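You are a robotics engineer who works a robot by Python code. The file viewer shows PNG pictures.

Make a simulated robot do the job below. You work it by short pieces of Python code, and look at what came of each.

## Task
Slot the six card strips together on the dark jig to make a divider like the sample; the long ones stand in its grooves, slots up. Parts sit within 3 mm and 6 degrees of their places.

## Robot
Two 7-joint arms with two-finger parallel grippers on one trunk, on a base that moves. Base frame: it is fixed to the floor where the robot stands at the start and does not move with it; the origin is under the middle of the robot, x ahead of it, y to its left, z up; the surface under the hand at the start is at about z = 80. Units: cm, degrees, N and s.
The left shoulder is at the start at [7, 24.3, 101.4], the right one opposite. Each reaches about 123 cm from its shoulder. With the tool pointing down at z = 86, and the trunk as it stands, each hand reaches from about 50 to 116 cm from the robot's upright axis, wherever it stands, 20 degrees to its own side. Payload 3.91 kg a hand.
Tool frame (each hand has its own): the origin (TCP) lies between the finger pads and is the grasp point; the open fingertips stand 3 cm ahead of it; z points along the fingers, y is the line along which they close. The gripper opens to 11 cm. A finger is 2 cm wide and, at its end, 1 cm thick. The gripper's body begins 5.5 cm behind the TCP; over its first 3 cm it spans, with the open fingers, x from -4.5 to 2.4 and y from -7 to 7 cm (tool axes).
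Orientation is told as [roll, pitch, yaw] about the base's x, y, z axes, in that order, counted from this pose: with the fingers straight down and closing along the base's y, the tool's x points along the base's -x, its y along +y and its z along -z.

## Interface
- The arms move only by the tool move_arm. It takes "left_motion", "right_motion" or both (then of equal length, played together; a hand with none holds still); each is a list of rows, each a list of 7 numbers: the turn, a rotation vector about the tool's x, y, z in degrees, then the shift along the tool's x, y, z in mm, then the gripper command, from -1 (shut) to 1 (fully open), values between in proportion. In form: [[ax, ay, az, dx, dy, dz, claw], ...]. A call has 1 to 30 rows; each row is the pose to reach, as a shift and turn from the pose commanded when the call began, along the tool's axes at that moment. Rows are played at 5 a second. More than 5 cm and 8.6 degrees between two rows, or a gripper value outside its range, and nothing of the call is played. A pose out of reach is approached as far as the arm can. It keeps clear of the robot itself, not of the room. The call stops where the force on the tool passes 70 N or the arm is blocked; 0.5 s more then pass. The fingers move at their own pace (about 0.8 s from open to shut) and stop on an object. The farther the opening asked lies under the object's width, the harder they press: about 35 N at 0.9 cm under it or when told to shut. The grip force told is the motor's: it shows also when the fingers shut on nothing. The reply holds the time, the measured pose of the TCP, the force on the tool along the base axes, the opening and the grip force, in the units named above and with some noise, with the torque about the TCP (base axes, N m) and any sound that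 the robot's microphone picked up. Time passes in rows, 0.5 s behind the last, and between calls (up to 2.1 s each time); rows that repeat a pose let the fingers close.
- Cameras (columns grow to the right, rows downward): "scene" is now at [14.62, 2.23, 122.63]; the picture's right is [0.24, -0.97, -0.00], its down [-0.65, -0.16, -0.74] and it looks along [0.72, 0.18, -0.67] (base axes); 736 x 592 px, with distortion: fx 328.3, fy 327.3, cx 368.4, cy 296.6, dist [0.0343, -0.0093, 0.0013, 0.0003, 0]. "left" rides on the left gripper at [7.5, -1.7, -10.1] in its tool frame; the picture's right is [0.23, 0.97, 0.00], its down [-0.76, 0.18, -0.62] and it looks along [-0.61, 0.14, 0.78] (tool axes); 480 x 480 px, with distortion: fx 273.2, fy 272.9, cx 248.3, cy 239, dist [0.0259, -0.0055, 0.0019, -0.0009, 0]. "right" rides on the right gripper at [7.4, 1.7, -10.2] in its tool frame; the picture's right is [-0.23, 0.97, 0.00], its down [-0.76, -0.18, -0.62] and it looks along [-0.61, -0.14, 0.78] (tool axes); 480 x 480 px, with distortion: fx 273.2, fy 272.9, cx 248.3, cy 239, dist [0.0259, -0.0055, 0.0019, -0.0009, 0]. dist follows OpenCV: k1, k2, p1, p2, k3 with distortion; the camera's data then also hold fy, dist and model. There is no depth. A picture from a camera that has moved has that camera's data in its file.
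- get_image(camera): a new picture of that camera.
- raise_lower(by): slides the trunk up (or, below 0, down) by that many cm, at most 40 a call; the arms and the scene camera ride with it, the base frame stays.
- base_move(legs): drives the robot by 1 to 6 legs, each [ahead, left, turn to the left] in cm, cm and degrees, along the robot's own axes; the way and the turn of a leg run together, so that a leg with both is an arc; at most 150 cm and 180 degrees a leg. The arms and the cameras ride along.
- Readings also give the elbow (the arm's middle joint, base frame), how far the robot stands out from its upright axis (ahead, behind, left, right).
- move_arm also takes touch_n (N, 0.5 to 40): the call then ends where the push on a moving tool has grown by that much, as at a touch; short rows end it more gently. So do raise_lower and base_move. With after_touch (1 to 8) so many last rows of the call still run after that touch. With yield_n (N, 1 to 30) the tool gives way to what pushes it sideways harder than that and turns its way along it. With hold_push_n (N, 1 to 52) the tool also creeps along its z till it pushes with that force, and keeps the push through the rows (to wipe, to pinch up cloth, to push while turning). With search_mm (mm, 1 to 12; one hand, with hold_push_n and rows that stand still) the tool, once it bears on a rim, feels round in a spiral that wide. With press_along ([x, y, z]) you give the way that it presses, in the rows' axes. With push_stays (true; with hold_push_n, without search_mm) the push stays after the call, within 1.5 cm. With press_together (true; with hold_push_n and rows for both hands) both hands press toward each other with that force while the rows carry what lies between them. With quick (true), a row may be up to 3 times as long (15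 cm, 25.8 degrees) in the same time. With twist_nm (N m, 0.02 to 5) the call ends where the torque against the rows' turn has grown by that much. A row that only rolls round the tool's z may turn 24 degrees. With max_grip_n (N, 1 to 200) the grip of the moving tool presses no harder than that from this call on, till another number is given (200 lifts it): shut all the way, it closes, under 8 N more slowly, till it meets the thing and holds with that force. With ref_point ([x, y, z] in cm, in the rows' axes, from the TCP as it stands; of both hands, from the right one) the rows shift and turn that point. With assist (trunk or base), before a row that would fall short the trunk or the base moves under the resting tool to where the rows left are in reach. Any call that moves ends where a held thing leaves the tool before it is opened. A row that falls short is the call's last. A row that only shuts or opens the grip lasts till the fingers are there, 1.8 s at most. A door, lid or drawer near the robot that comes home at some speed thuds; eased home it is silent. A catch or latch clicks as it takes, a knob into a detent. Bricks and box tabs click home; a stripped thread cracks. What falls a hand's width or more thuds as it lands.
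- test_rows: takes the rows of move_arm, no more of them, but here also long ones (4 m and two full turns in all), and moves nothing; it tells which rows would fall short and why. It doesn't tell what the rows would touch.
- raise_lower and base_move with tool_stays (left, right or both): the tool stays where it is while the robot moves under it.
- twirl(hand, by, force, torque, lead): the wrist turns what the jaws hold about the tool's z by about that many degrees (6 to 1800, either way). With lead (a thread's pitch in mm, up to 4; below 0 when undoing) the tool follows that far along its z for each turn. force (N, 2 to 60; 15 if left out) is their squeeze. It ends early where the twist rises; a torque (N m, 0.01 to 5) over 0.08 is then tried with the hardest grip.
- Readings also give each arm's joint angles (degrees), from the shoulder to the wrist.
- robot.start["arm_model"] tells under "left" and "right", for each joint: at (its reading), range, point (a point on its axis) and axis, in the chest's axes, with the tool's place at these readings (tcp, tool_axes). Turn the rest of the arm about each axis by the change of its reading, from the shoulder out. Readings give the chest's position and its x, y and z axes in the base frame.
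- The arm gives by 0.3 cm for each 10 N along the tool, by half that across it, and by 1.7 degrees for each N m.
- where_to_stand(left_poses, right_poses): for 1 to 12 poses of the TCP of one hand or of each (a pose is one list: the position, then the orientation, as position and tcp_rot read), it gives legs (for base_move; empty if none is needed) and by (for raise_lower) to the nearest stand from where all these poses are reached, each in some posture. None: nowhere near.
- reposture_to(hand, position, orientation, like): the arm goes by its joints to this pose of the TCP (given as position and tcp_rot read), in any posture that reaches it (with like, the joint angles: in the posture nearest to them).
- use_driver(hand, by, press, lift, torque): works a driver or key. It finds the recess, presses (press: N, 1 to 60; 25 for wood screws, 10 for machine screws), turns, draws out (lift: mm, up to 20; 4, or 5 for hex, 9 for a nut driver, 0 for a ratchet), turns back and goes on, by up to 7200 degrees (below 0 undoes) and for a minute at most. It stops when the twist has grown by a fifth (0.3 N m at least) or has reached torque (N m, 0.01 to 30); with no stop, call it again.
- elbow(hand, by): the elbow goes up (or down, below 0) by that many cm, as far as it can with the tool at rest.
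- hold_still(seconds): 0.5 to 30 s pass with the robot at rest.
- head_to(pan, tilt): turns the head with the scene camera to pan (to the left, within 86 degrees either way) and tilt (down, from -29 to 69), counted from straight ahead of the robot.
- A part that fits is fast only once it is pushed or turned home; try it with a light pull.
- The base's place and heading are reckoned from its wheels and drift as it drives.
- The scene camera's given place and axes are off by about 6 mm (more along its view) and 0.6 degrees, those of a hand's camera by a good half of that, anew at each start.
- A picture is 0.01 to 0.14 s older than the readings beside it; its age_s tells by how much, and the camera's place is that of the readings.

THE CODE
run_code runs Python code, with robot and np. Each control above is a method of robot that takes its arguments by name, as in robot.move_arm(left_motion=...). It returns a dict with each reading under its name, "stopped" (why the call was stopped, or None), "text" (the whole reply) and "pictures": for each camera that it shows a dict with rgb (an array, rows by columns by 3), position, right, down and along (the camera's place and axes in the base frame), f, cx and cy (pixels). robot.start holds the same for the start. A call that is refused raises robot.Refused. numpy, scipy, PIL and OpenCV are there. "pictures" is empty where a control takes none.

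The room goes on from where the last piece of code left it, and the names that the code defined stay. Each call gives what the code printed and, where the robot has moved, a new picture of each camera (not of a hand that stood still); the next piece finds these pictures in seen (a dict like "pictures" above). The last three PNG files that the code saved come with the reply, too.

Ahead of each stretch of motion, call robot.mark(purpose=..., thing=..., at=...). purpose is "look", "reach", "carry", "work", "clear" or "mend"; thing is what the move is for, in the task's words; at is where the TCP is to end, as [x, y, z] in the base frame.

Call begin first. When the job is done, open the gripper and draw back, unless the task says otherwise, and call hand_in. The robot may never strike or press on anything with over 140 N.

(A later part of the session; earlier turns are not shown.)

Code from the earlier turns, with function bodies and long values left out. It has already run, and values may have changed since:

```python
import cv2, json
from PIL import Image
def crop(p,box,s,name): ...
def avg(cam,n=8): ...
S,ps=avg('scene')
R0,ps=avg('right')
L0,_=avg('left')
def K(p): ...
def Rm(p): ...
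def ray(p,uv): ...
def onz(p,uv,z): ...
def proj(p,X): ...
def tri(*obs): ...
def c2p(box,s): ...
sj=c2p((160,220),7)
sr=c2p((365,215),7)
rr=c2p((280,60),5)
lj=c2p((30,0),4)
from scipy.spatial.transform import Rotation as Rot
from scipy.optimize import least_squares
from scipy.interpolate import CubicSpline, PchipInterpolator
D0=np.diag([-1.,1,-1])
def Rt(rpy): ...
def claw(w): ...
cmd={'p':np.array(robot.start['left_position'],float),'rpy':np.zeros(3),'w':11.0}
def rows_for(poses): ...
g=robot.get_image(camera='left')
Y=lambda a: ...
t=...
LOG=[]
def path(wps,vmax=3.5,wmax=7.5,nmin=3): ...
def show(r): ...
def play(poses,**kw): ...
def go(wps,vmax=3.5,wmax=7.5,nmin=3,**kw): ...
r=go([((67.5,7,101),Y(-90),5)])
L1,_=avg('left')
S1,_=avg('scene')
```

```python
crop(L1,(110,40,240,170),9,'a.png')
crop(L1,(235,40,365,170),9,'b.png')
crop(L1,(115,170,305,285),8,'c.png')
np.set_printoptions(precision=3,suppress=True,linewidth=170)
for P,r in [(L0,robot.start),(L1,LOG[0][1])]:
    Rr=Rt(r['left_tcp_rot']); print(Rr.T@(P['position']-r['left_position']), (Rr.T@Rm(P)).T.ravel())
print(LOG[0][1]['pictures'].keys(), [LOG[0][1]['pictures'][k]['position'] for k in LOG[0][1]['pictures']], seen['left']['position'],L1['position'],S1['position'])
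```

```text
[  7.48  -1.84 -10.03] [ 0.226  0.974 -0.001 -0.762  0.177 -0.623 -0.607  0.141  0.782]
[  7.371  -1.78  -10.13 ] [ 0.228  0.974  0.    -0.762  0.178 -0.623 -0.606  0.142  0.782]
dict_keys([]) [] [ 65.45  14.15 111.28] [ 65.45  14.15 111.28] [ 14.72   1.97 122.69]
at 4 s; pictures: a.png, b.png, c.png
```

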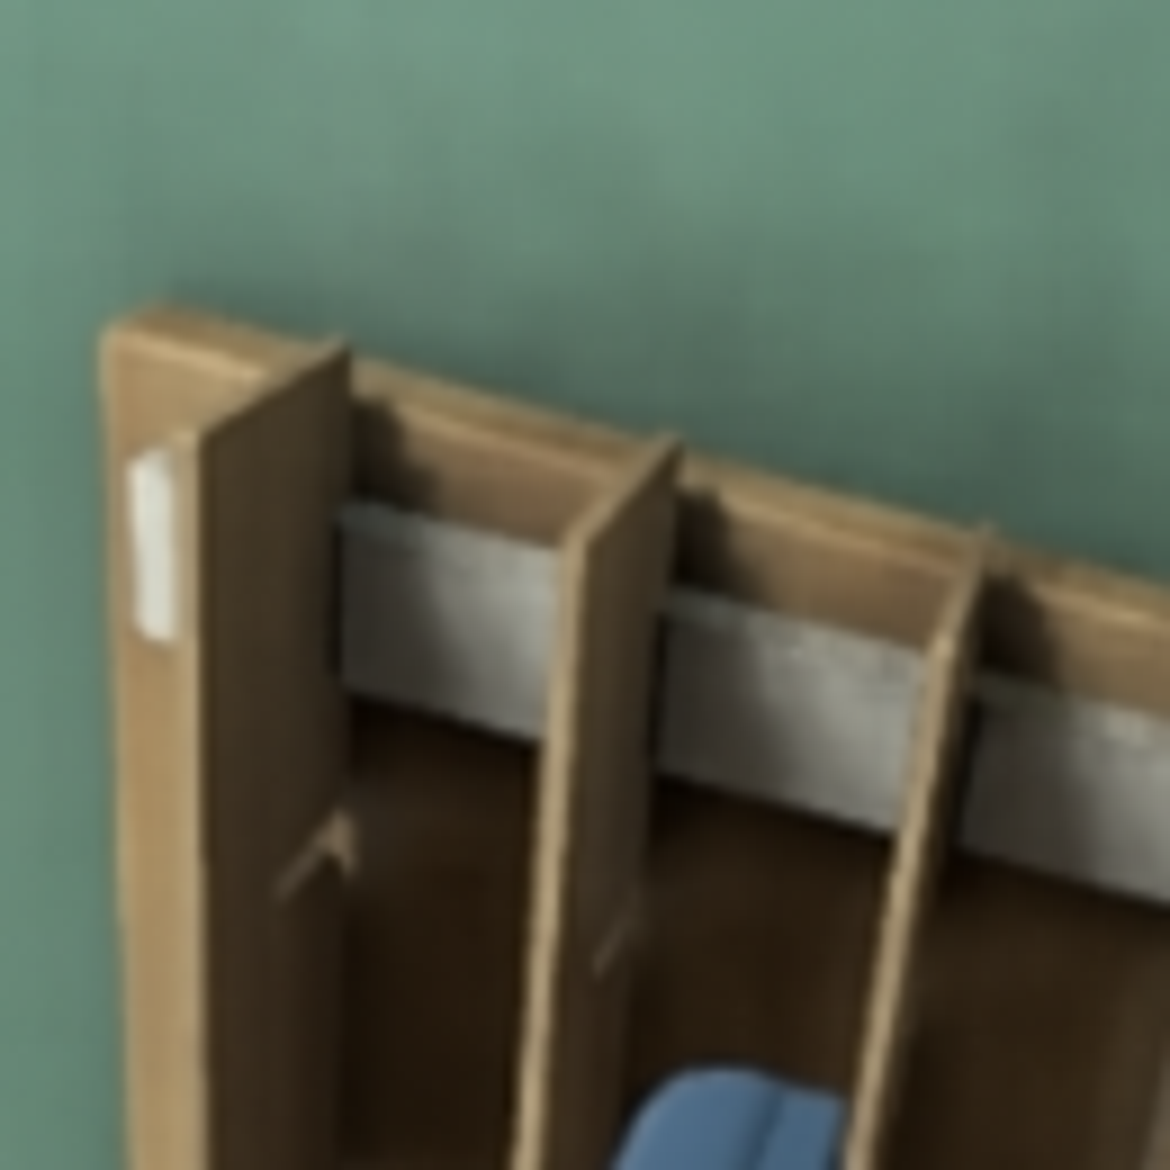

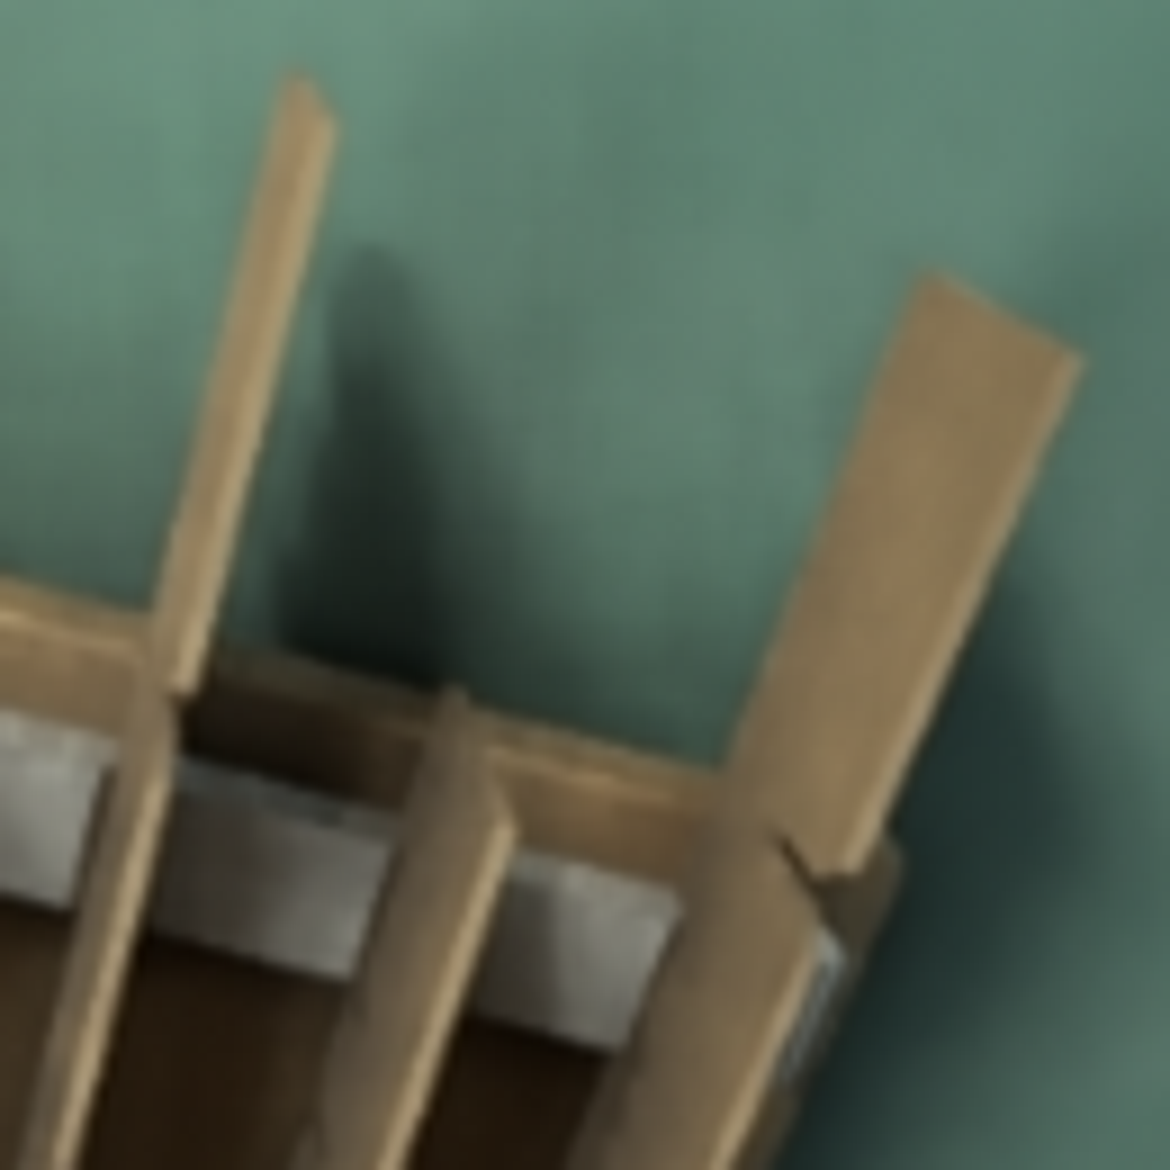

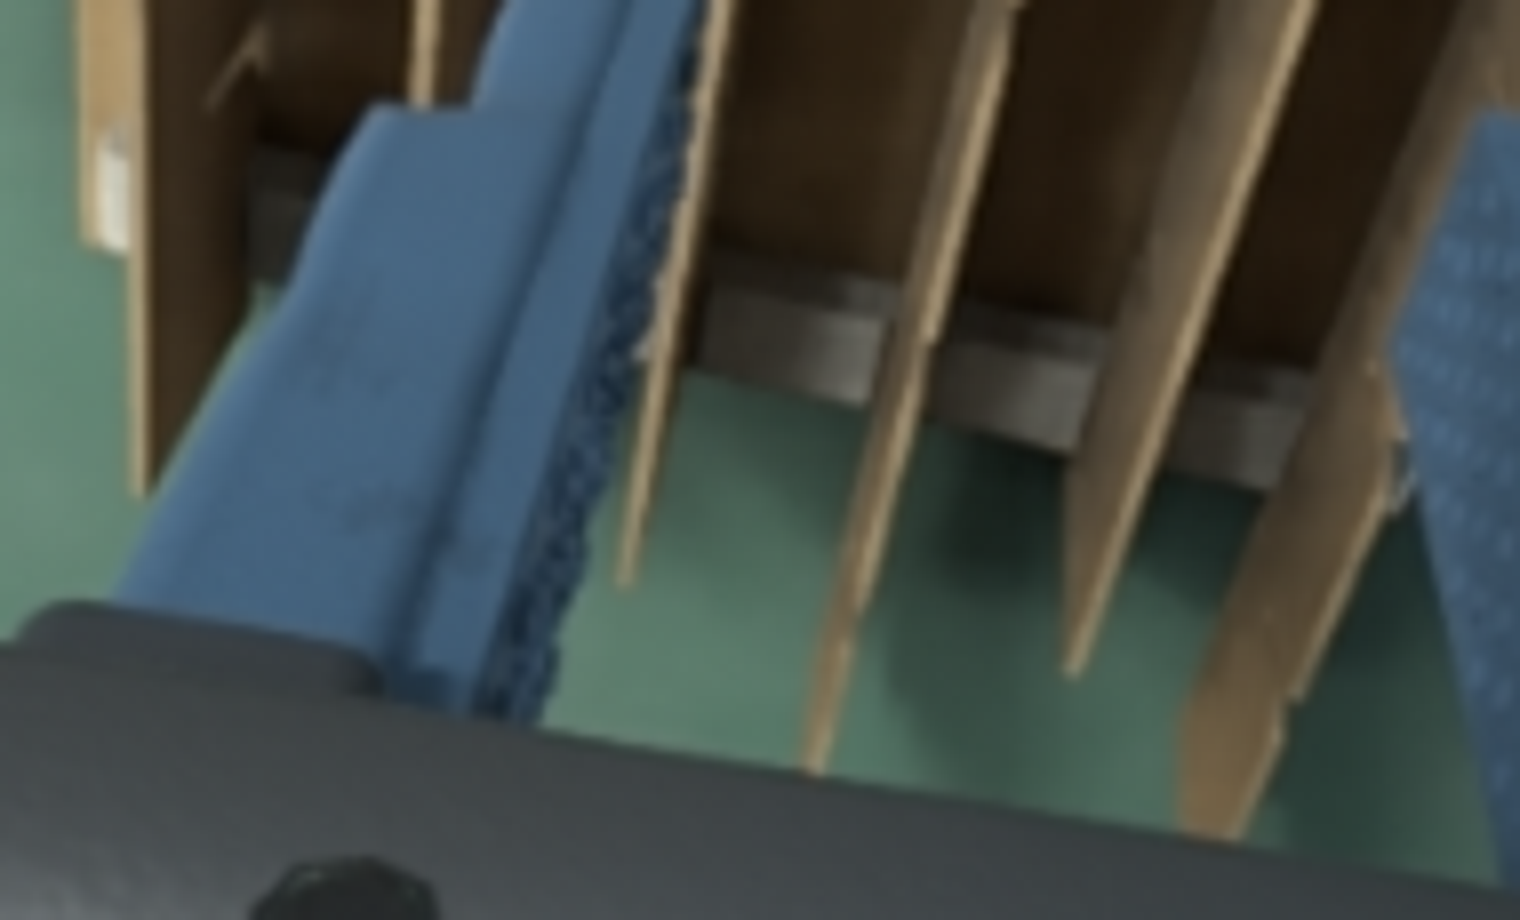

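```python
PAR={};PRI={}
def par(n,v,s): PAR[n]=float(v);PRI[n]=(float(v),s)
for n,v,s in [('rx',65.7,3),('ry',0,3),('ryaw',0,5),('rz',81.6,2),('rp',3.5,.5),('H',5,1),('Ls',15,2),('Ll',25,2),('t',.2,.05),('P',5,.5),('sw',.27,.1),('cw',.8,.3),('cd',.6,.3),
              ('jx',60,3),('jy',36,3),('jyaw',0,5),('jz',81.6,2),('ja',9.5,2),('jb',14,2),('bh',1.4,.5),('bw',1.3,.3),('ba',4.4,.5),('bp',10,1),('ra',11.3,1),('rb',7,1)]: par(n,v,s)
for i in range(6):
    par(f'du{i}',0,.02);par(f'dv{i}',0,.3);par(f'ln{i}',0,1.5);par(f'dy{i}',0,.15)
for c,s,a in [('left',.25,.3),('right',.25,.3),('scene',.5,.5)]:
    for k in range(3): par(f'{c}_t{k}',0,s*(1.4 if k==2 else 1));par(f'{c}_r{k}',0,a)
PICS={}
def addpic(n,cam,p,st=.03,sr=.04):
    PICS[n]=(cam,p)
    for k in range(3): par(f'{n}_t{k}',0,st);par(f'{n}_r{k}',0,sr)
addpic('S0','scene',S);addpic('R0','right',R0);addpic('L0','left',L0);addpic('L1','left',L1)
def cam(n,Q=None):
    Q=Q or PAR; c,p=PICS[n]
    if '_R' not in p: p['_R']=Rm(p)
    R=p['_R']
    t=np.array([Q[f'{c}_t{k}']+Q[f'{n}_t{k}'] for k in range(3)]);w=np.array([Q[f'{c}_r{k}']+Q[f'{n}_r{k}'] for k in range(3)])
    R2=R@cv2.Rodrigues(np.radians(w))[0]
    q=dict(p);q['position']=p['position']+R@t;q['right'],q['down'],q['along']=R2.T;q['_R']=R2;return q
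def proj(p,X):
    R=p['_R'] if '_R' in p else Rm(p)
    c=(np.atleast_2d(X)-p['position'])@R;x=c[:,0]/c[:,2];y=c[:,1]/c[:,2];r2=x*x+y*y;k1,k2,p1,p2,_=p['dist']
    f=1+k1*r2+k2*r2*r2
    return np.c_[(x*f+2*p1*x*y+p2*(r2+2*x*x))*p['f']+p['cx'],(y*f+p1*(r2+2*y*y)+2*p2*x*y)*p['fy']+p['cy']]
def Rz(a): a=np.radians(a);return np.array([[np.cos(a),-np.sin(a),0],[np.sin(a),np.cos(a),0],[0,0,1]])
def Ry(a): a=np.radians(a);return np.array([[np.cos(a),0,np.sin(a)],[0,1,0],[-np.sin(a),0,np.cos(a)]])
def Rx(a): a=np.radians(a);return np.array([[1,0,0],[0,np.cos(a),-np.sin(a)],[0,np.sin(a),np.cos(a)]])
LONG=(3,5)
def rackpose(i,Q):
    R=Rz(Q['ryaw']);o=np.array([Q['rx'],Q['ry'],Q['rz']])+R@np.array([(i-2.5)*Q['rp']+Q[f'du{i}'],Q[f'dv{i}'],0])
    return o,R@Rz(Q[f'dy{i}'])@Ry(Q[f'ln{i}'])
def sp(i,e,h,face=0):
    def f(Q):
        o,R=rackpose(i,Q);return o+R@np.array([face*Q['t']/2,e*(Q['Ll'] if i in LONG else Q['Ls'])/2,h*Q['H']])
    return f
def slotp(i,k,h,face=0):
    def f(Q):
        o,R=rackpose(i,Q);return o+R@np.array([face*Q['t']/2,k*Q['P'],h*Q['H']])
    return f
def J(Q,v): return np.array([Q['jx'],Q['jy'],Q['jz']])+np.array(v)@Rz(Q['jyaw']).T
def RK(Q,v): return np.array([Q['rx'],Q['ry'],Q['rz']])+np.array(v)@Rz(Q['ryaw']).T
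la=c2p((110,40),9);lb=c2p((235,40),9);lc=c2p((115,170),8)
PT=[]
for i,a,b,c in [(0,(867,577),(345,443),(233,485)),(1,(864,486),(342,586),(256,406)),(2,(860,402),(342,709),(275,330)),(3,(1062,352),(147,849),(121,238)),(4,(853,259),(340,915),(315,197)),(5,(1041,215),(165,1027),(167,120))]:
    PT+=[('S0',sp(i,-1,1),sr(*a)),('R0',sp(i,-1,1),rr(*b)),('S0',sp(i,1,1),sr(*c))]
PT+=[('S0',sp(0,-1,0,-1),sr(825,733)),('R0',sp(0,-1,0,-1),rr(290,365)),('S0',sp(3,-1,0,-1),sr(1013,502)),('R0',sp(3,-1,0,-1),rr(118,747)),('S0',sp(3,1,0,-1),sr(121,387)),('R0',sp(5,-1,0,-1),rr(133,919)),('R0',sp(1,-1,0,-1),rr(291,496)),('R0',sp(2,-1,0,-1),rr(291,612))]
PT+=[('S0',slotp(0,-.5,.5,-1),sr(630,627)),('R0',slotp(0,-.5,.5,-1),rr(541,349)),('S0',slotp(0,.5,.5,-1),sr(425,595)),('R0',slotp(0,.5,.5,-1),rr(780,299))]
for i,a,b in [(0,la(188,436),la(341,338)),(1,la(571,538),la(673,433)),(2,la(941,638),la(986,524)),(3,lb(328,120),lb(297,68)),(4,lb(507,824),lb(458,686)),(5,lb(1075,354),lb(932,268))]:
    PT+=[('L1',sp(i,1,1),a),('L1',sp(i,1,0),b)]
PT+=[('L1',sp(0,-1,1),lc(141,497)),('L1',sp(2,-1,1),lc(625,589)),('L1',sp(4,-1,1),lc(1073,678)),('L1',slotp(3,1.5,1),lb(172,730)),('L1',slotp(5,1.5,1),lb(832,910))]
PT+=[('S0',lambda Q:RK(Q,[-Q['ra'],-Q['rb'],0]),sr(800,797)),('R0',lambda Q:RK(Q,[-Q['ra'],-Q['rb'],0]),rr(308,255)),('S0',lambda Q:RK(Q,[-Q['ra'],Q['rb'],0]),sr(226,706)),('R0',lambda Q:RK(Q,[-Q['ra'],Q['rb'],0]),rr(958,112)),('L1',lambda Q:RK(Q,[-Q['ra'],Q['rb'],0]),la(102,332))]
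def jc(a,b): return lambda Q:J(Q,[a*Q['ja'],b*Q['jb'],0])
def jb(k,a,b): return lambda Q:J(Q,[a*Q['ba'],k*Q['bp']+b*Q['bw'],Q['bh']])
PT+=[('S0',jc(1,-1),sj(1268,262)),('L0',jc(1,-1),lj(103,215)),('S0',jc(1,1),sj(437,153)),('L0',jc(1,1),lj(1160,515)),('S0',jc(-1,1),sj(47,514)),('S0',jc(-1,-1),sj(1043,679))]
for f,a,b in [(jb(0,1,-1),(792,258),(641,135)),(jb(0,1,1),(711,251),(754,168)),(jb(1,1,-1),(486,217),(1050,260)),(jb(1,1,1),(409,210),(1152,289))]:
    PT+=[('S0',f,sj(*a)),('L0',f,lj(*b))]
def solve(resf,names=None,loss='soft_l1'):
    names=names or list(PAR)
    mu=np.array([PRI[n][0] for n in names]);sg=np.array([PRI[n][1] for n in names])
    def F(x):
        Q=dict(PAR);Q.update(zip(names,mu+x*sg));r=resf(Q)
        r=np.sign(r)*np.sqrt(4*np.log1p(r*r/4))
        return np.r_[r,x]
    o=least_squares(F,(np.array([PAR[n] for n in names])-mu)/sg,method='lm',max_nfev=15*(len(names)+1),xtol=1e-5,ftol=1e-5)
    PAR.update(zip(names,mu+o.x*sg));sd=np.sqrt(np.diag(np.linalg.inv(o.jac.T@o.jac)))*sg
    SD.update(zip(names,sd));return resf(PAR)
SD={}
def ptres(Q,sig=.5):
    C={n:cam(n,Q) for n in set(p[0] for p in PT)}
    return np.concatenate([proj(C[n],f(Q))[0]-uv for n,f,uv in PT])/sig
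res=solve(ptres)*.5
print(res.std(),np.abs(res).max())
def pp(names): print('  '.join(f'{n}={PAR[n]:.3f}({SD.get(n,0):.3f})' for n in names))
pp([n for n in PAR if n[:2] not in PICS])
```

```text
0.2602752662660886 0.8000652925485952
rx=65.677(0.170)  ry=-0.170(0.196)  ryaw=-0.784(0.219)  rz=81.670(0.341)  rp=3.405(0.032)  H=4.997(0.067)  Ls=14.907(0.124)  Ll=24.973(0.213)  t=0.208(0.044)  P=5.028(0.047)  sw=0.270(0.100)  cw=0.800(0.300)  cd=0.600(0.300)  jx=60.644(0.235)  jy=36.229(0.148)  jyaw=-1.042(0.219)  jz=81.807(0.321)  ja=9.322(0.074)  jb=14.356(0.094)  bh=1.629(0.103)  bw=1.322(0.024)  ba=4.085(0.072)  bp=10.052(0.077)  ra=10.953(0.101)  rb=6.908(0.063)  du0=-0.004(0.019)  dv0=0.031(0.034)  ln0=0.585(0.458)  dy0=-0.038(0.121)  du1=0.004(0.018)  dv1=0.032(0.039)  ln1=0.203(0.484)  dy1=0.068(0.127)  du2=0.000(0.018)  dv2=0.038(0.042)  ln2=0.117(0.470)  dy2=0.079(0.123)  du3=0.001(0.018)  dv3=0.000(0.047)  ln3=0.072(0.454)  dy3=-0.000(0.111)  du4=0.002(0.019)  dv4=0.050(0.052)  ln4=-0.177(0.548)  dy4=0.003(0.128)  du5=-0.003(0.019)  dv5=-0.007(0.058)  ln5=-0.221(0.539)  dy5=-0.021(0.124)  left_t0=0.020(0.183)  left_r0=-0.008(0.176)  left_t1=0.302(0.188)  left_r1=0.114(0.210)  left_t2=0.148(0.225)  left_r2=-0.116(0.179)  right_t0=0.233(0.219)  right_r0=-0.030(0.202)  right_t1=0.013(0.178)  right_r1=0.158(0.228)  right_t2=0.227(0.208)  right_r2=-0.068(0.194)  scene_t0=-0.120(0.288)  scene_r0=0.319(0.204)  scene_t1=0.519(0.291)  scene_r1=0.041(0.192)  scene_t2=-0.528(0.299)  scene_r2=1.002(0.160)
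at 4 s; pictures: none, as the robot has not moved
```

```python
def tile(items,name,gain=1.0):
    ims=[]
    for p,box,s in items:
        a=p['rgb'] if isinstance(p,dict) else p
        im=Image.fromarray(np.clip(a*gain,0,255).astype(np.uint8)).crop(box); ims.append(im.resize((int(im.width*s),int(im.height*s)),Image.BICUBIC))
    o=Image.new('RGB',(sum(i.width for i in ims),max(i.height for i in ims)));x=0
    for i in ims: o.paste(i,(x,0));x+=i.width
    o.save(name)
tile([(L0,(75,135,155,255),8),(L0,(330,185,410,305),8)],'a.png',1.6)
tile([(L1,(140,150,220,270),8),(L1,(275,175,355,295),8)],'b.png',1.6)
```

```text
at 4 s; pictures: a.png, b.png
```

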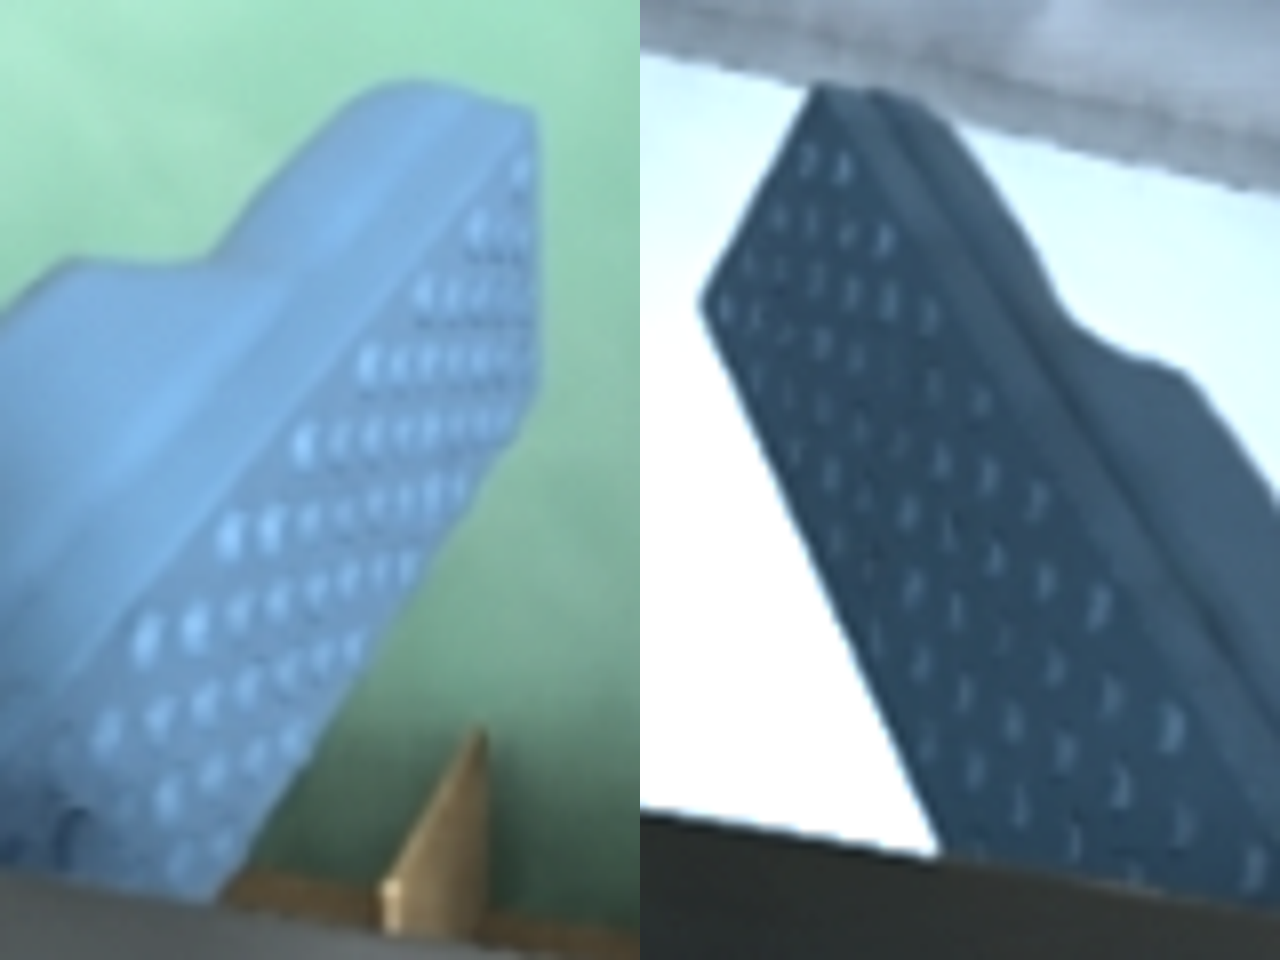

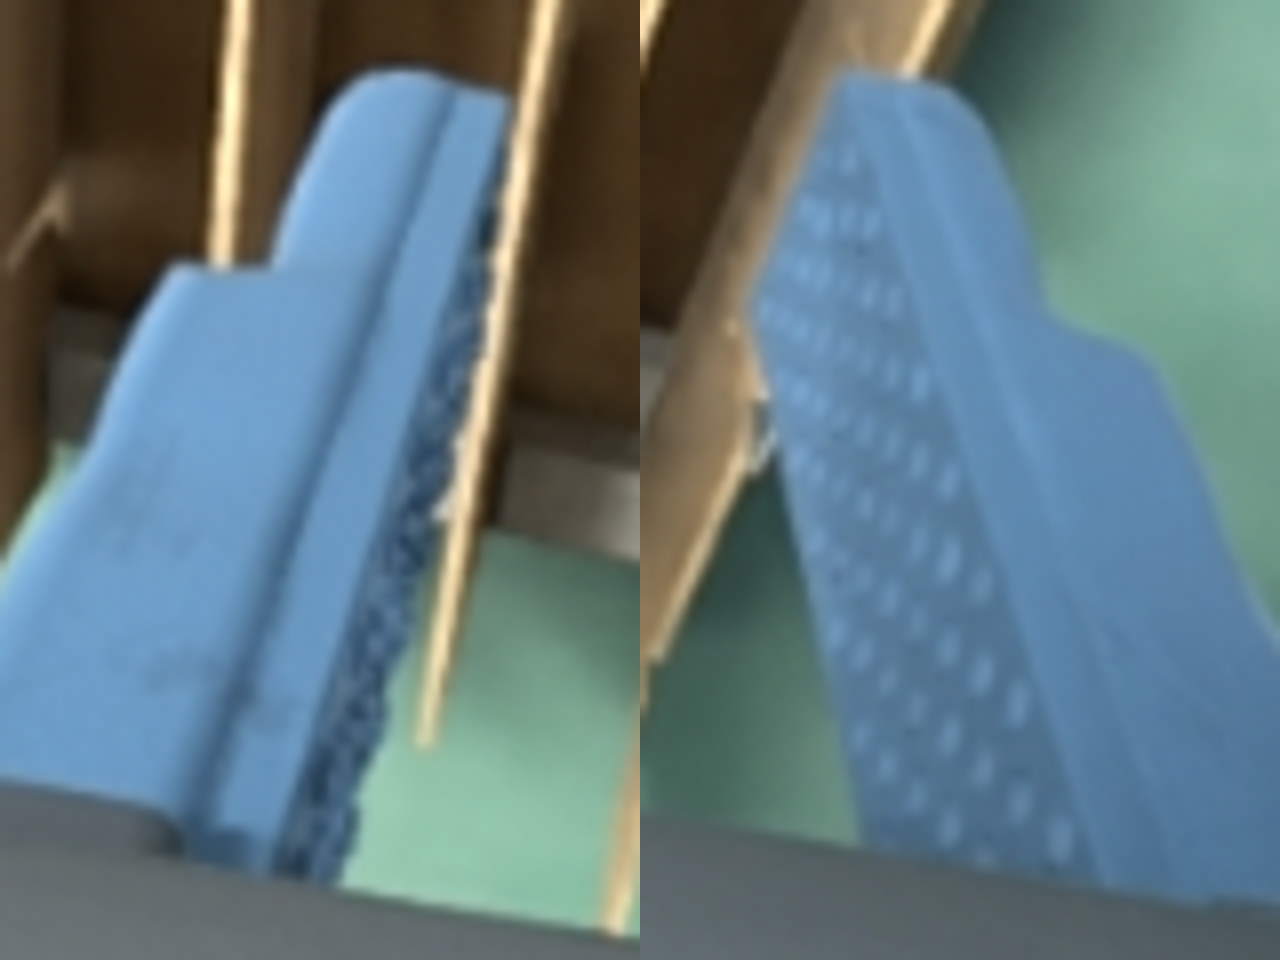

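```python
TC=np.array([7.43,-1.75,-10.13])
RTC=Rt([0,0,0]).T@Rm(L0)
def toolpose(n,Q=None):
    Q=Q or PAR;c,p=PICS[n];R=p['_R'] if '_R' in p else Rm(p)
    t=np.array([Q[f'{n}_t{k}'] for k in range(3)]);w=np.array([Q[f'{n}_r{k}'] for k in range(3)])
    R2=R@cv2.Rodrigues(np.radians(w))[0]@RTC.T
    return p['position']+R@t-R2@TC,R2
def camtool(Q=None):
    Q=Q or PAR
    t=np.array([Q[f'left_t{k}'] for k in range(3)]);w=np.array([Q[f'left_r{k}'] for k in range(3)])
    q={k:L0[k] for k in ['f','fy','cx','cy','dist']};R2=RTC@cv2.Rodrigues(np.radians(w))[0]
    q['position']=TC+RTC@t;q['right'],q['down'],q['along']=R2.T;q['_R']=R2;return q
par('fw',1.0,.1);par('fz',3.0,.05);par('fy',0,.05)
a0=c2p((75,135),8);b0=c2p((330,185),8);a1=c2p((140,150),8);b1=c2p((275,175),8)
FP=[(1,-1,11,a0(537,108)),(-1,-1,11,a0(540,395)),(1,1,11,b0(815-640,80)),(-1,1,11,b0(697-640,303)),(1,-1,4.98,a1(511,94)),(1,1,4.98,b1(840-640,68)),(-1,1,4.98,b1(748-640,303))]
def fres(Q):
    C=camtool(Q);return np.concatenate([proj(C,[a*Q['fw'],b*(w/2+Q['fy']),Q['fz']])[0]-uv for a,b,w,uv in FP])/.3
print(fres(PAR)*.3)
res=solve(lambda Q:np.r_[ptres(Q,.35),fres(Q)])
print(fres(PAR)*.3, ptres(PAR,1).std())
pp([n for n in PAR if n[:2] not in PICS])
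print(camtool()['position'],toolpose('L0')[0],toolpose('L1')[0])
for i in range(6): print(rackpose(i,PAR)[0])
```

```text
[ 1.566  4.472  1.424  4.201 -2.126  2.874 -2.678  3.698  1.117  4.697 -2.223  3.158 -2.39   4.075]
[ 0.028  0.046  0.013 -0.714  0.222 -0.245 -0.099  0.07   0.022  0.518 -0.068 -0.105 -0.088  0.28 ] 0.25394571464443094
rx=65.674(0.063)  ry=-0.372(0.085)  ryaw=-0.812(0.141)  rz=81.711(0.167)  rp=3.405(0.019)  H=5.000(0.045)  Ls=14.898(0.065)  Ll=24.960(0.114)  t=0.211(0.040)  P=5.023(0.028)  sw=0.270(0.100)  cw=0.800(0.300)  cd=0.600(0.300)  jx=60.855(0.083)  jy=36.212(0.054)  jyaw=-1.039(0.132)  jz=81.683(0.161)  ja=9.365(0.051)  jb=14.440(0.052)  bh=1.651(0.075)  bw=1.330(0.017)  ba=4.094(0.052)  bp=10.099(0.049)  ra=10.949(0.056)  rb=6.904(0.035)  du0=-0.007(0.018)  dv0=0.035(0.025)  ln0=0.663(0.352)  dy0=-0.046(0.109)  du1=0.006(0.017)  dv1=0.036(0.029)  ln1=0.208(0.371)  dy1=0.101(0.114)  du2=0.001(0.017)  dv2=0.045(0.031)  ln2=0.145(0.363)  dy2=0.116(0.109)  du3=0.002(0.017)  dv3=0.008(0.036)  ln3=0.079(0.350)  dy3=-0.000(0.097)  du4=0.004(0.018)  dv4=0.059(0.039)  ln4=-0.195(0.425)  dy4=0.004(0.116)  du5=-0.005(0.019)  dv5=0.003(0.044)  ln5=-0.220(0.411)  dy5=-0.033(0.112)  left_t0=-0.013(0.046)  left_r0=0.033(0.141)  left_t1=0.509(0.049)  left_r1=0.096(0.159)  left_t2=0.250(0.067)  left_r2=-0.121(0.085)  right_t0=0.109(0.163)  right_r0=-0.024(0.174)  right_t1=0.073(0.135)  right_r1=0.078(0.188)  right_t2=0.219(0.128)  right_r2=-0.091(0.150)  scene_t0=0.102(0.175)  scene_r0=0.364(0.161)  scene_t1=0.563(0.221)  scene_r1=0.003(0.146)  scene_t2=-0.617(0.166)  scene_r2=1.022(0.108)  fw=0.967(0.009)  fz=3.005(0.049)  fy=0.074(0.017)
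[  6.888  -1.637 -10.251] [ 69.673  41.5   105.059] [ 67.194   6.696 101.161]
[57.157 -0.216 81.711]
[60.574 -0.264 81.711]
[63.974 -0.303 81.711]
[67.378 -0.387 81.711]
[70.786 -0.385 81.711]
[74.18  -0.489 81.711]
at 4 s; pictures: none, as the robot has not moved
```

```python
off=toolpose('L1')[0]-cmd['p']; print(off)
robot.mark(purpose='reach',thing='first long card strip',at=[67.4,-0.4,90.8])
r=go([(np.array([67.38,-0.39,90.8])-off,Y(-90.9),1.9)],vmax=3)
def snap(n,cam_='left',k=6):
    p,_=avg(cam_,k);addpic(n,cam_,p);cam(n)
    if cam_=='left':
        o,R=toolpose(n);print(n,'tool by camera',o,Rot.from_matrix(R@D0).as_euler('xyz',degrees=True),'minus cmd',o-cmd['p'])
    return p
L2=snap('L2')
crop(L2,(0,0,480,300),3,'a.png')
```

```text
[-0.306 -0.304  0.161]
t 6.2 stop None | p [67.54, -0.27, 90.61] rot [-0.2, -0.1, -90.8] F [-0.2, -0.4, -0.7] T [0.0, -0.02, 0.01] w 2.0 g 0.0 | cmd [67.686 -0.086 90.639] [  0.    0.  -90.9]
    left_joint angles: [93.2, 30.4, -83.6, 111.2, 95.3, -96.3, -9.6]
    left joints allow a turn about the tool's z of: [160.0, -180.0]
L2 tool by camera [67.451 -0.143 90.677] [ -0.251  -0.111 -90.806] minus cmd [-0.235 -0.057  0.038]
at 6 s; pictures: scene, left, a.png
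```

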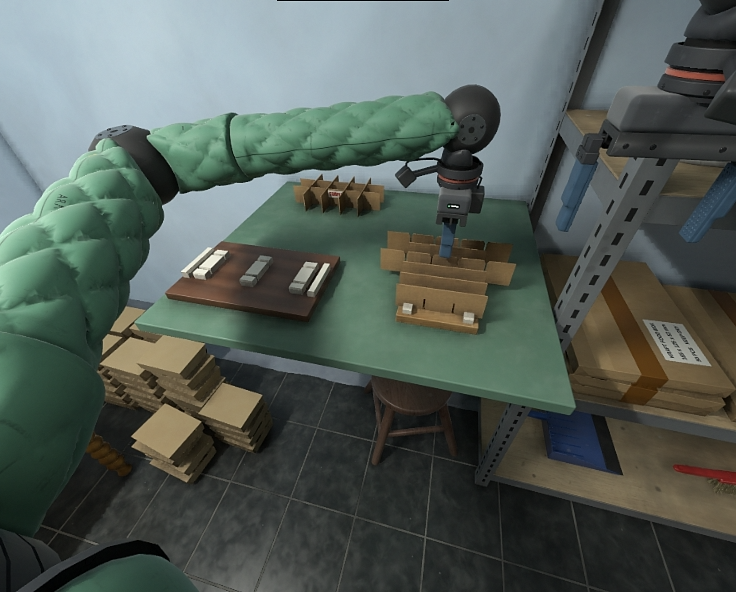

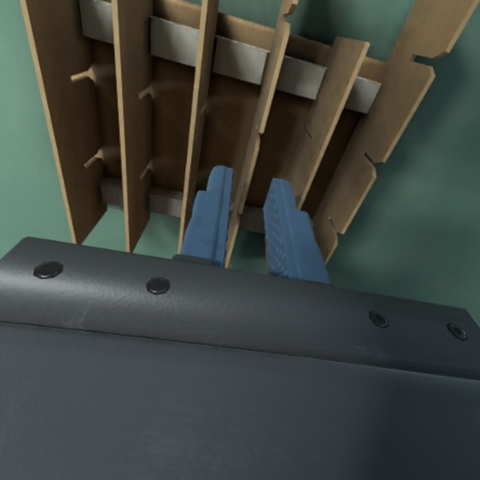

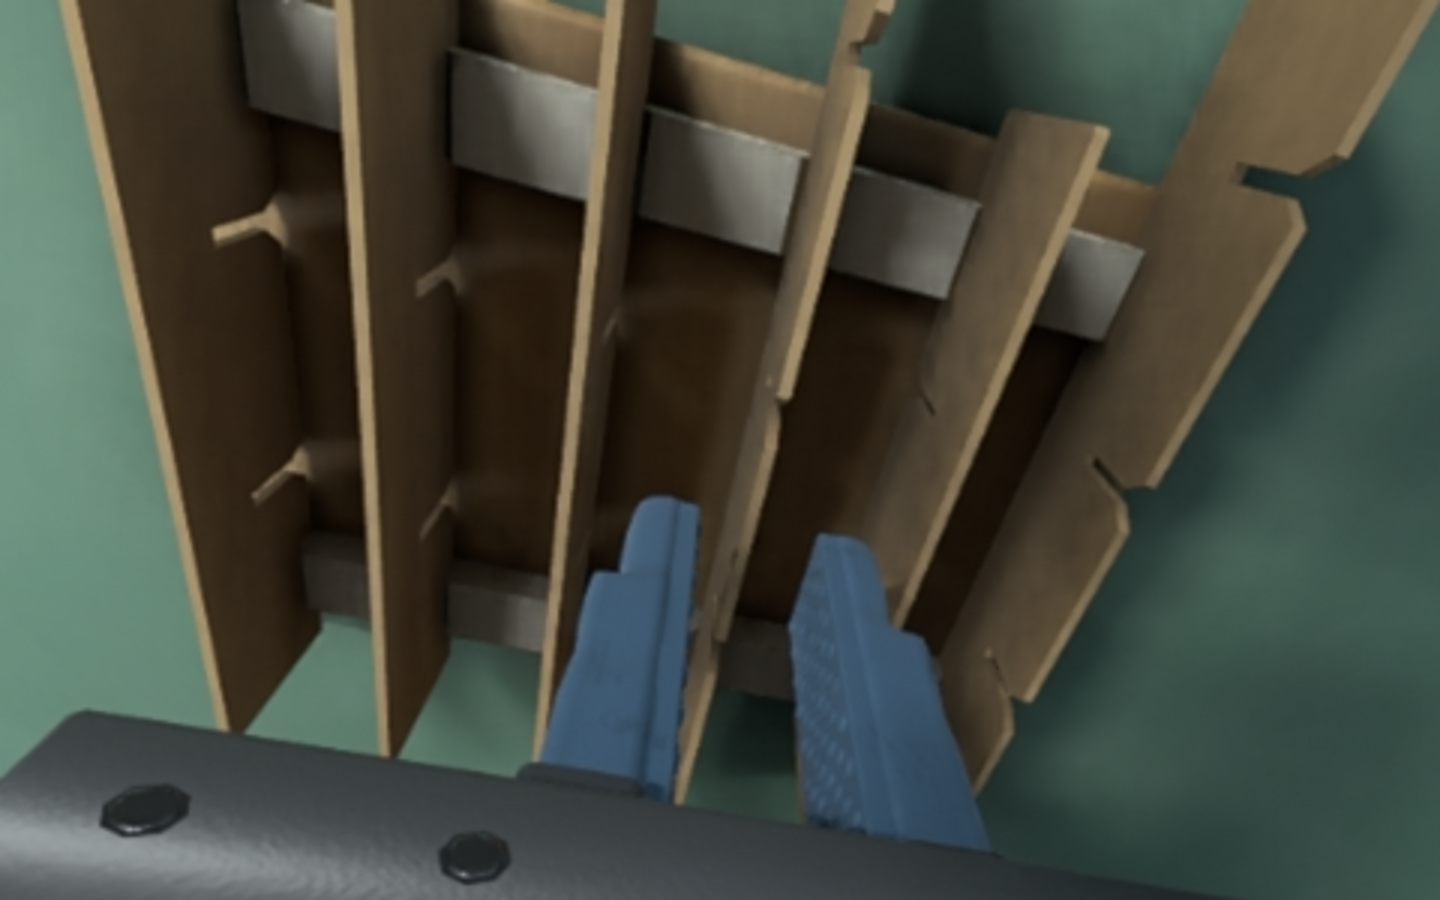

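```python
from scipy.special import erf
from scipy.spatial import cKDTree
par('ssw',.3,.1);par('sd',2.55,.2);par('ssd',2.55,.2)
def poly(i,Q):
    H=Q['H'];P=Q['P']
    if i in LONG:
        L=Q['Ll']/2;v=[(-L,0),(L,0),(L,H)];s=Q['sw']/2;c=Q['cw']/2
        for k in (1.5,.5,-.5,-1.5):
            y=k*P;v+=[(y+c,H),(y+s,H-Q['cd']),(y+s,H-Q['sd']),(y-s,H-Q['sd']),(y-s,H-Q['cd']),(y-c,H)]
        v+=[(-L,H)]
    else:
        L=Q['Ls']/2;s=Q['ssw']/2;v=[(-L,0)]
        for k in (-.5,.5):
            y=k*Q['Ps'];v+=[(y-s,0),(y-s,Q['ssd']),(y+s,Q['ssd']),(y+s,0)]
        v+=[(L,0),(L,H),(-L,H)]
    return np.array(v)
par('Ps',5,.3)
def rect(a,b,c,d): return np.array([(a,c),(b,c),(b,d),(a,d)],float)
STATE={}  # pic -> dict strip -> 'rack'|'hand'|'jig'
def objs(n,Q):
    O={}
    for i,s in STATE[n].items():
        if s=='rack': o,R=rackpose(i,Q)
        elif s=='hand': o,R=handpose(i,n,Q)
        elif s=='jig': o,R=jigpose(i,n,Q)
        else: continue
        O[i]=(o,R,poly(i,Q),Q['t']/2,True)
    Rr=Rz(Q['ryaw'])@Rz(-90)
    for k in (-1,1): O[f'rb{k}']=(RK(Q,[0,k*5.2,0]),Rr,rect(-10.4,10.4,-.1,1.7),.95,False)
    O.update(jigobjs(Q))
    return O
def jigobjs(Q): return {}
def verts(ob):
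    o,R,pl,h,_=ob;n=len(pl)
    return o+np.r_[np.c_[np.full(n,-h),pl],np.c_[np.full(n,h),pl]]@R.T
def inpoly(pl,P):
    a=pl;b=np.roll(pl,-1,0);x=P[:,0:1];y=P[:,1:2]
    c=((a[:,1]>y)!=(b[:,1]>y))&(x<(b[:,0]-a[:,0])*(y-a[:,1])/(b[:,1]-a[:,1]+1e-12)+a[:,0])
    return c.sum(1)%2==1
def occluded(O,X,c):
    occ=np.zeros(len(X),bool);d=c-X;L=np.linalg.norm(d,axis=1);d=d/L[:,None]
    for o,R,pl,h,_ in O.values():
        x=(X-o)@R;e=d@R
        for f in (-h,h):
            s=(f-x[:,0])/(e[:,0]+1e-12);m=(s>.02)&(s<L)&~occ
            if m.any(): occ[np.where(m)[0][inpoly(pl,(x+e*s[:,None])[m][:,1:])]]=True
        a=pl;t=np.roll(pl,-1,0)-pl
        den=e[:,1:2]*t[:,1]-e[:,2:3]*t[:,0]+1e-12;ax=a[:,0]-x[:,1:2];ay=a[:,1]-x[:,2:3]
        s=(ax*t[:,1]-ay*t[:,0])/den;u=(ax*e[:,2:3]-ay*e[:,1:2])/den
        occ|=((s>.02)&(s<L[:,None])&(u>0)&(u<1)&(np.abs(x[:,0:1]+s*e[:,0:1])<h)).any(1)
    return occ
def gmask(n):
    c,p=PICS[n]
    if '_m' in p: return p['_m']
    a=p['rgb'].astype(float);m=(a[...,2]>a[...,0]*1.3+5)&(a[...,2]>a[...,1]*1.1)
    yy,xx=np.mgrid[:a.shape[0],:a.shape[1]]
    if c=='left': m|=yy>231+xx*.163
    if c=='right': m|=yy>315-xx*.163
    m=cv2.dilate(m.astype(np.uint8),np.ones((9,9),np.uint8))>0;m[:5]=m[-5:]=True;m[:,:5]=m[:,-5:]=True
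    p['_m']=m;return m
def edges(n,step=1.0):
    C=cam(n);O=objs(n,PAR);out=[];c=C['position']
    for key,ob in O.items():
        if not ob[4]: continue
        V=verts(ob);pl=ob[2];m=len(pl)
        if ((V-c)@C['along']).max()<1: continue
        E=[(f*m+j,f*m+(j+1)%m) for f in (0,1) for j in range(m)]+[(j,j+m) for j in range(m)]
        for a,b in E:
            u=np.linspace(0,1,41);X=V[a]+u[:,None]*(V[b]-V[a]);cc=(X-c)@C['_R']
            ok=(cc[:,2]>1)&(np.abs(cc[:,0])<1.2*cc[:,2])&(np.abs(cc[:,1])<1.0*cc[:,2])
            if ok.sum()<2: continue
            u=u[ok];uv=proj(C,X[ok]);s=np.r_[0,np.cumsum(np.linalg.norm(np.diff(uv,axis=0),axis=1))]
            k=max(2,int(s[-1]/step));ss=(np.arange(k)+.5)/k*s[-1];u=np.interp(ss,s,u)
            X=V[a]+u[:,None]*(V[b]-V[a]);uv=proj(C,X);t=proj(C,X+1e-3*(V[b]-V[a]))-uv;t/=np.linalg.norm(t,axis=1)[:,None]+1e-12
            out.append([key,a,b,u,X,uv,t])
    if not out: return []
    occ=occluded(O,np.concatenate([e[4] for e in out]),c);M=gmask(n);k=0
    for e in out:
        uv=e[5];ii=np.clip(np.round(uv).astype(int),0,[M.shape[1]-1,M.shape[0]-1])
        e.append(~occ[k:k+len(uv)]&~M[ii[:,1],ii[:,0]]);k+=len(uv)
    return out
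EM={}
def measure(n,rad=2.0,keys=None,sig=.85,every=5):
    p=PICS[n][1];im=p['rgb'].astype(float);E=edges(n)
    A=np.concatenate([e[5][e[7]] for e in E]);AT=np.concatenate([e[6][e[7]] for e in E]);AI=np.concatenate([np.full(e[7].sum(),j) for j,e in enumerate(E)]);T=cKDTree(A)
    out=[];ds=np.arange(-rad,rad+.01,.1)
    for j,(key,a,b,u,X,uv,t,vis) in enumerate(E):
        if keys is not None and key not in keys: continue
        good=np.convolve(vis,np.ones(5),'full')[2:2+len(vis)]>4.5
        idx=np.where(good)[0]
        if len(idx)==0: continue
        for q in idx[((len(idx)-1)%every)//2::every]:
            nn=np.array([-t[q,1],t[q,0]]);nb=np.array(T.query_ball_point(uv[q],4.0),int);nb=nb[AI[nb]!=j];offs=[0.];bad=False
            for jj in set(AI[nb]):
                w=nb[AI[nb]==jj];w=w[np.argmin(np.linalg.norm(A[w]-uv[q],axis=1))];dist=np.linalg.norm(A[w]-uv[q])
                if abs(AT[w]@t[q])>.985:
                    o=(A[w]-uv[q])@nn
                    if abs(o)<3.2: offs.append(o)
                elif dist<2.0: bad=True
            if bad: continue
            offs=np.array(offs);s=np.arange(offs.min()-2.0,offs.max()+2.01,.5)
            g=np.arange(s[0]-rad-.5,s[-1]+rad+.6,.1)
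            P=uv[q]+g[:,None,None]*nn+np.array([-1.5,-.5,.5,1.5])[None,:,None]*t[q]
            pr=cv2.remap(im.astype(np.float32) if '_f' not in p else p['_f'],P[...,0].astype(np.float32),P[...,1].astype(np.float32),cv2.INTER_CUBIC).mean(1)
            p['_f']=p.get('_f',im.astype(np.float32))
            ii=np.round((s[None,:]+ds[:,None]-g[0])/.1).astype(int);Yv=pr[ii];Yv=Yv-Yv.mean(1,keepdims=True)
            B=.5*erf((s[:,None]-offs)/(sig*2**.5));B-=B.mean(0)
            Hh=B@np.linalg.solve(B.T@B+.01*np.eye(len(offs)),B.T)
            tot=(Yv**2).sum((1,2));ex=np.einsum('dsc,st,dtc->d',Yv,Hh,Yv)
            sc=ex if len(offs)==1 else ex/(tot+30*len(s))
            k=np.argmax(sc)
            if k in (0,len(ds)-1) or ex[k]/len(s)<60 or ex[k]/tot[k]<.88: continue
            out.append((key,a,b,u[q],uv[q]+ds[k]*nn,nn,1. if len(offs)==1 else .6))
    G={}
    for key in set(o[0] for o in out):
        oo=[o for o in out if o[0]==key];G[key]=[np.array([o[k] for o in oo]) for k in range(1,7)]
    EM[n]=G;return len(out)
def eres1(n,Q):
    C=cam(n,Q);O=objs(n,Q);X=[];U=[];N=[];W=[]
    for key,(a,b,u,uv,nn,w) in EM[n].items():
        V=verts(O[key]);X.append(V[a]+u[:,None]*(V[b]-V[a]));U.append(uv);N.append(nn);W.append(w)
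    return ((proj(C,np.concatenate(X))-np.concatenate(U))*np.concatenate(N)).sum(1)*np.concatenate(W)/.35
class Trk(dict):
    def __getitem__(s,k): s.used.add(k);return dict.__getitem__(s,k)
def gn(blocks,names=None,it=4):
    names=names or list(PAR);ix={n:k for k,n in enumerate(names)}
    mu=np.array([PRI[n][0] for n in names]);sg=np.array([PRI[n][1] for n in names])
    for _ in range(it):
        x=(np.array([PAR[n] for n in names])-mu)/sg;A=np.eye(len(x));g=x.copy()
        for f in blocks:
            Q=Trk(PAR);Q.used=set();r=f(Q);us=[n for n in Q.used if n in ix];Q=dict(PAR)
            if not us: continue
            Jm=np.zeros((len(r),len(us)))
            for k,n in enumerate(us):
                Q[n]+=1e-4*sg[ix[n]];Jm[:,k]=(f(Q)-r)/1e-4;Q[n]=PAR[n]
            w=1/(1+r*r/2.);ii=[ix[n] for n in us]
            A[np.ix_(ii,ii)]+=Jm.T@(Jm*w[:,None]);g[ii]+=Jm.T@(w*r)
        x-=np.linalg.solve(A,g);PAR.update(zip(names,map(float,mu+x*sg)))
    SD.update(zip(names,np.sqrt(np.diag(np.linalg.inv(A)))*sg))
def EB(ns): return [(lambda Q,n=n:eres1(n,Q)) for n in ns]
def overlay(n,box,s,name,gain=1.3,dots=False):
    p=PICS[n][1];im=Image.fromarray(np.clip(p['rgb']*gain,0,255).astype(np.uint8)).crop(box)
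    im=np.array(im.resize((int(im.width*s),int(im.height*s)),Image.BICUBIC))
    f=lambda uv:tuple(np.round(((uv-box[:2]+.5)*s-.5)*16).astype(int).tolist())
    for e in edges(n,step=1.5):
        for uv in e[5][e[7]]: cv2.circle(im,f(uv),10,(255,0,0),-1,cv2.LINE_AA,4)
    if dots and n in EM:
        for v in EM[n].values():
            for uv in v[3]: cv2.circle(im,f(uv),24,(0,255,255),-1,cv2.LINE_AA,4)
    Image.fromarray(im).save(name)
for n in PICS: STATE[n]={i:'rack' for i in range(6)}
l3=c2p((0,0),3)
PT+=[('L2',sp(4,1,1),l3(1101,126)),('L2',sp(4,1,0,-1),l3(1008,110)),('L2',slotp(5,1.5,1),l3(1324,191)),('L2',slotp(5,.5,1),l3(1139,509)),('L2',slotp(3,1.5,1),l3(874,45)),('L2',sp(0,-1,0,1),l3(321,630)),('L2',slotp(0,.5,.5,1),l3(214,238))]
gn([lambda Q:ptres(Q,.4),fres])
overlay('L2',(0,0,480,300),3,'a.png');overlay('L1',(100,30,380,290),5,'b.png')
```

```text
at 6 s; pictures: a.png, b.png
```

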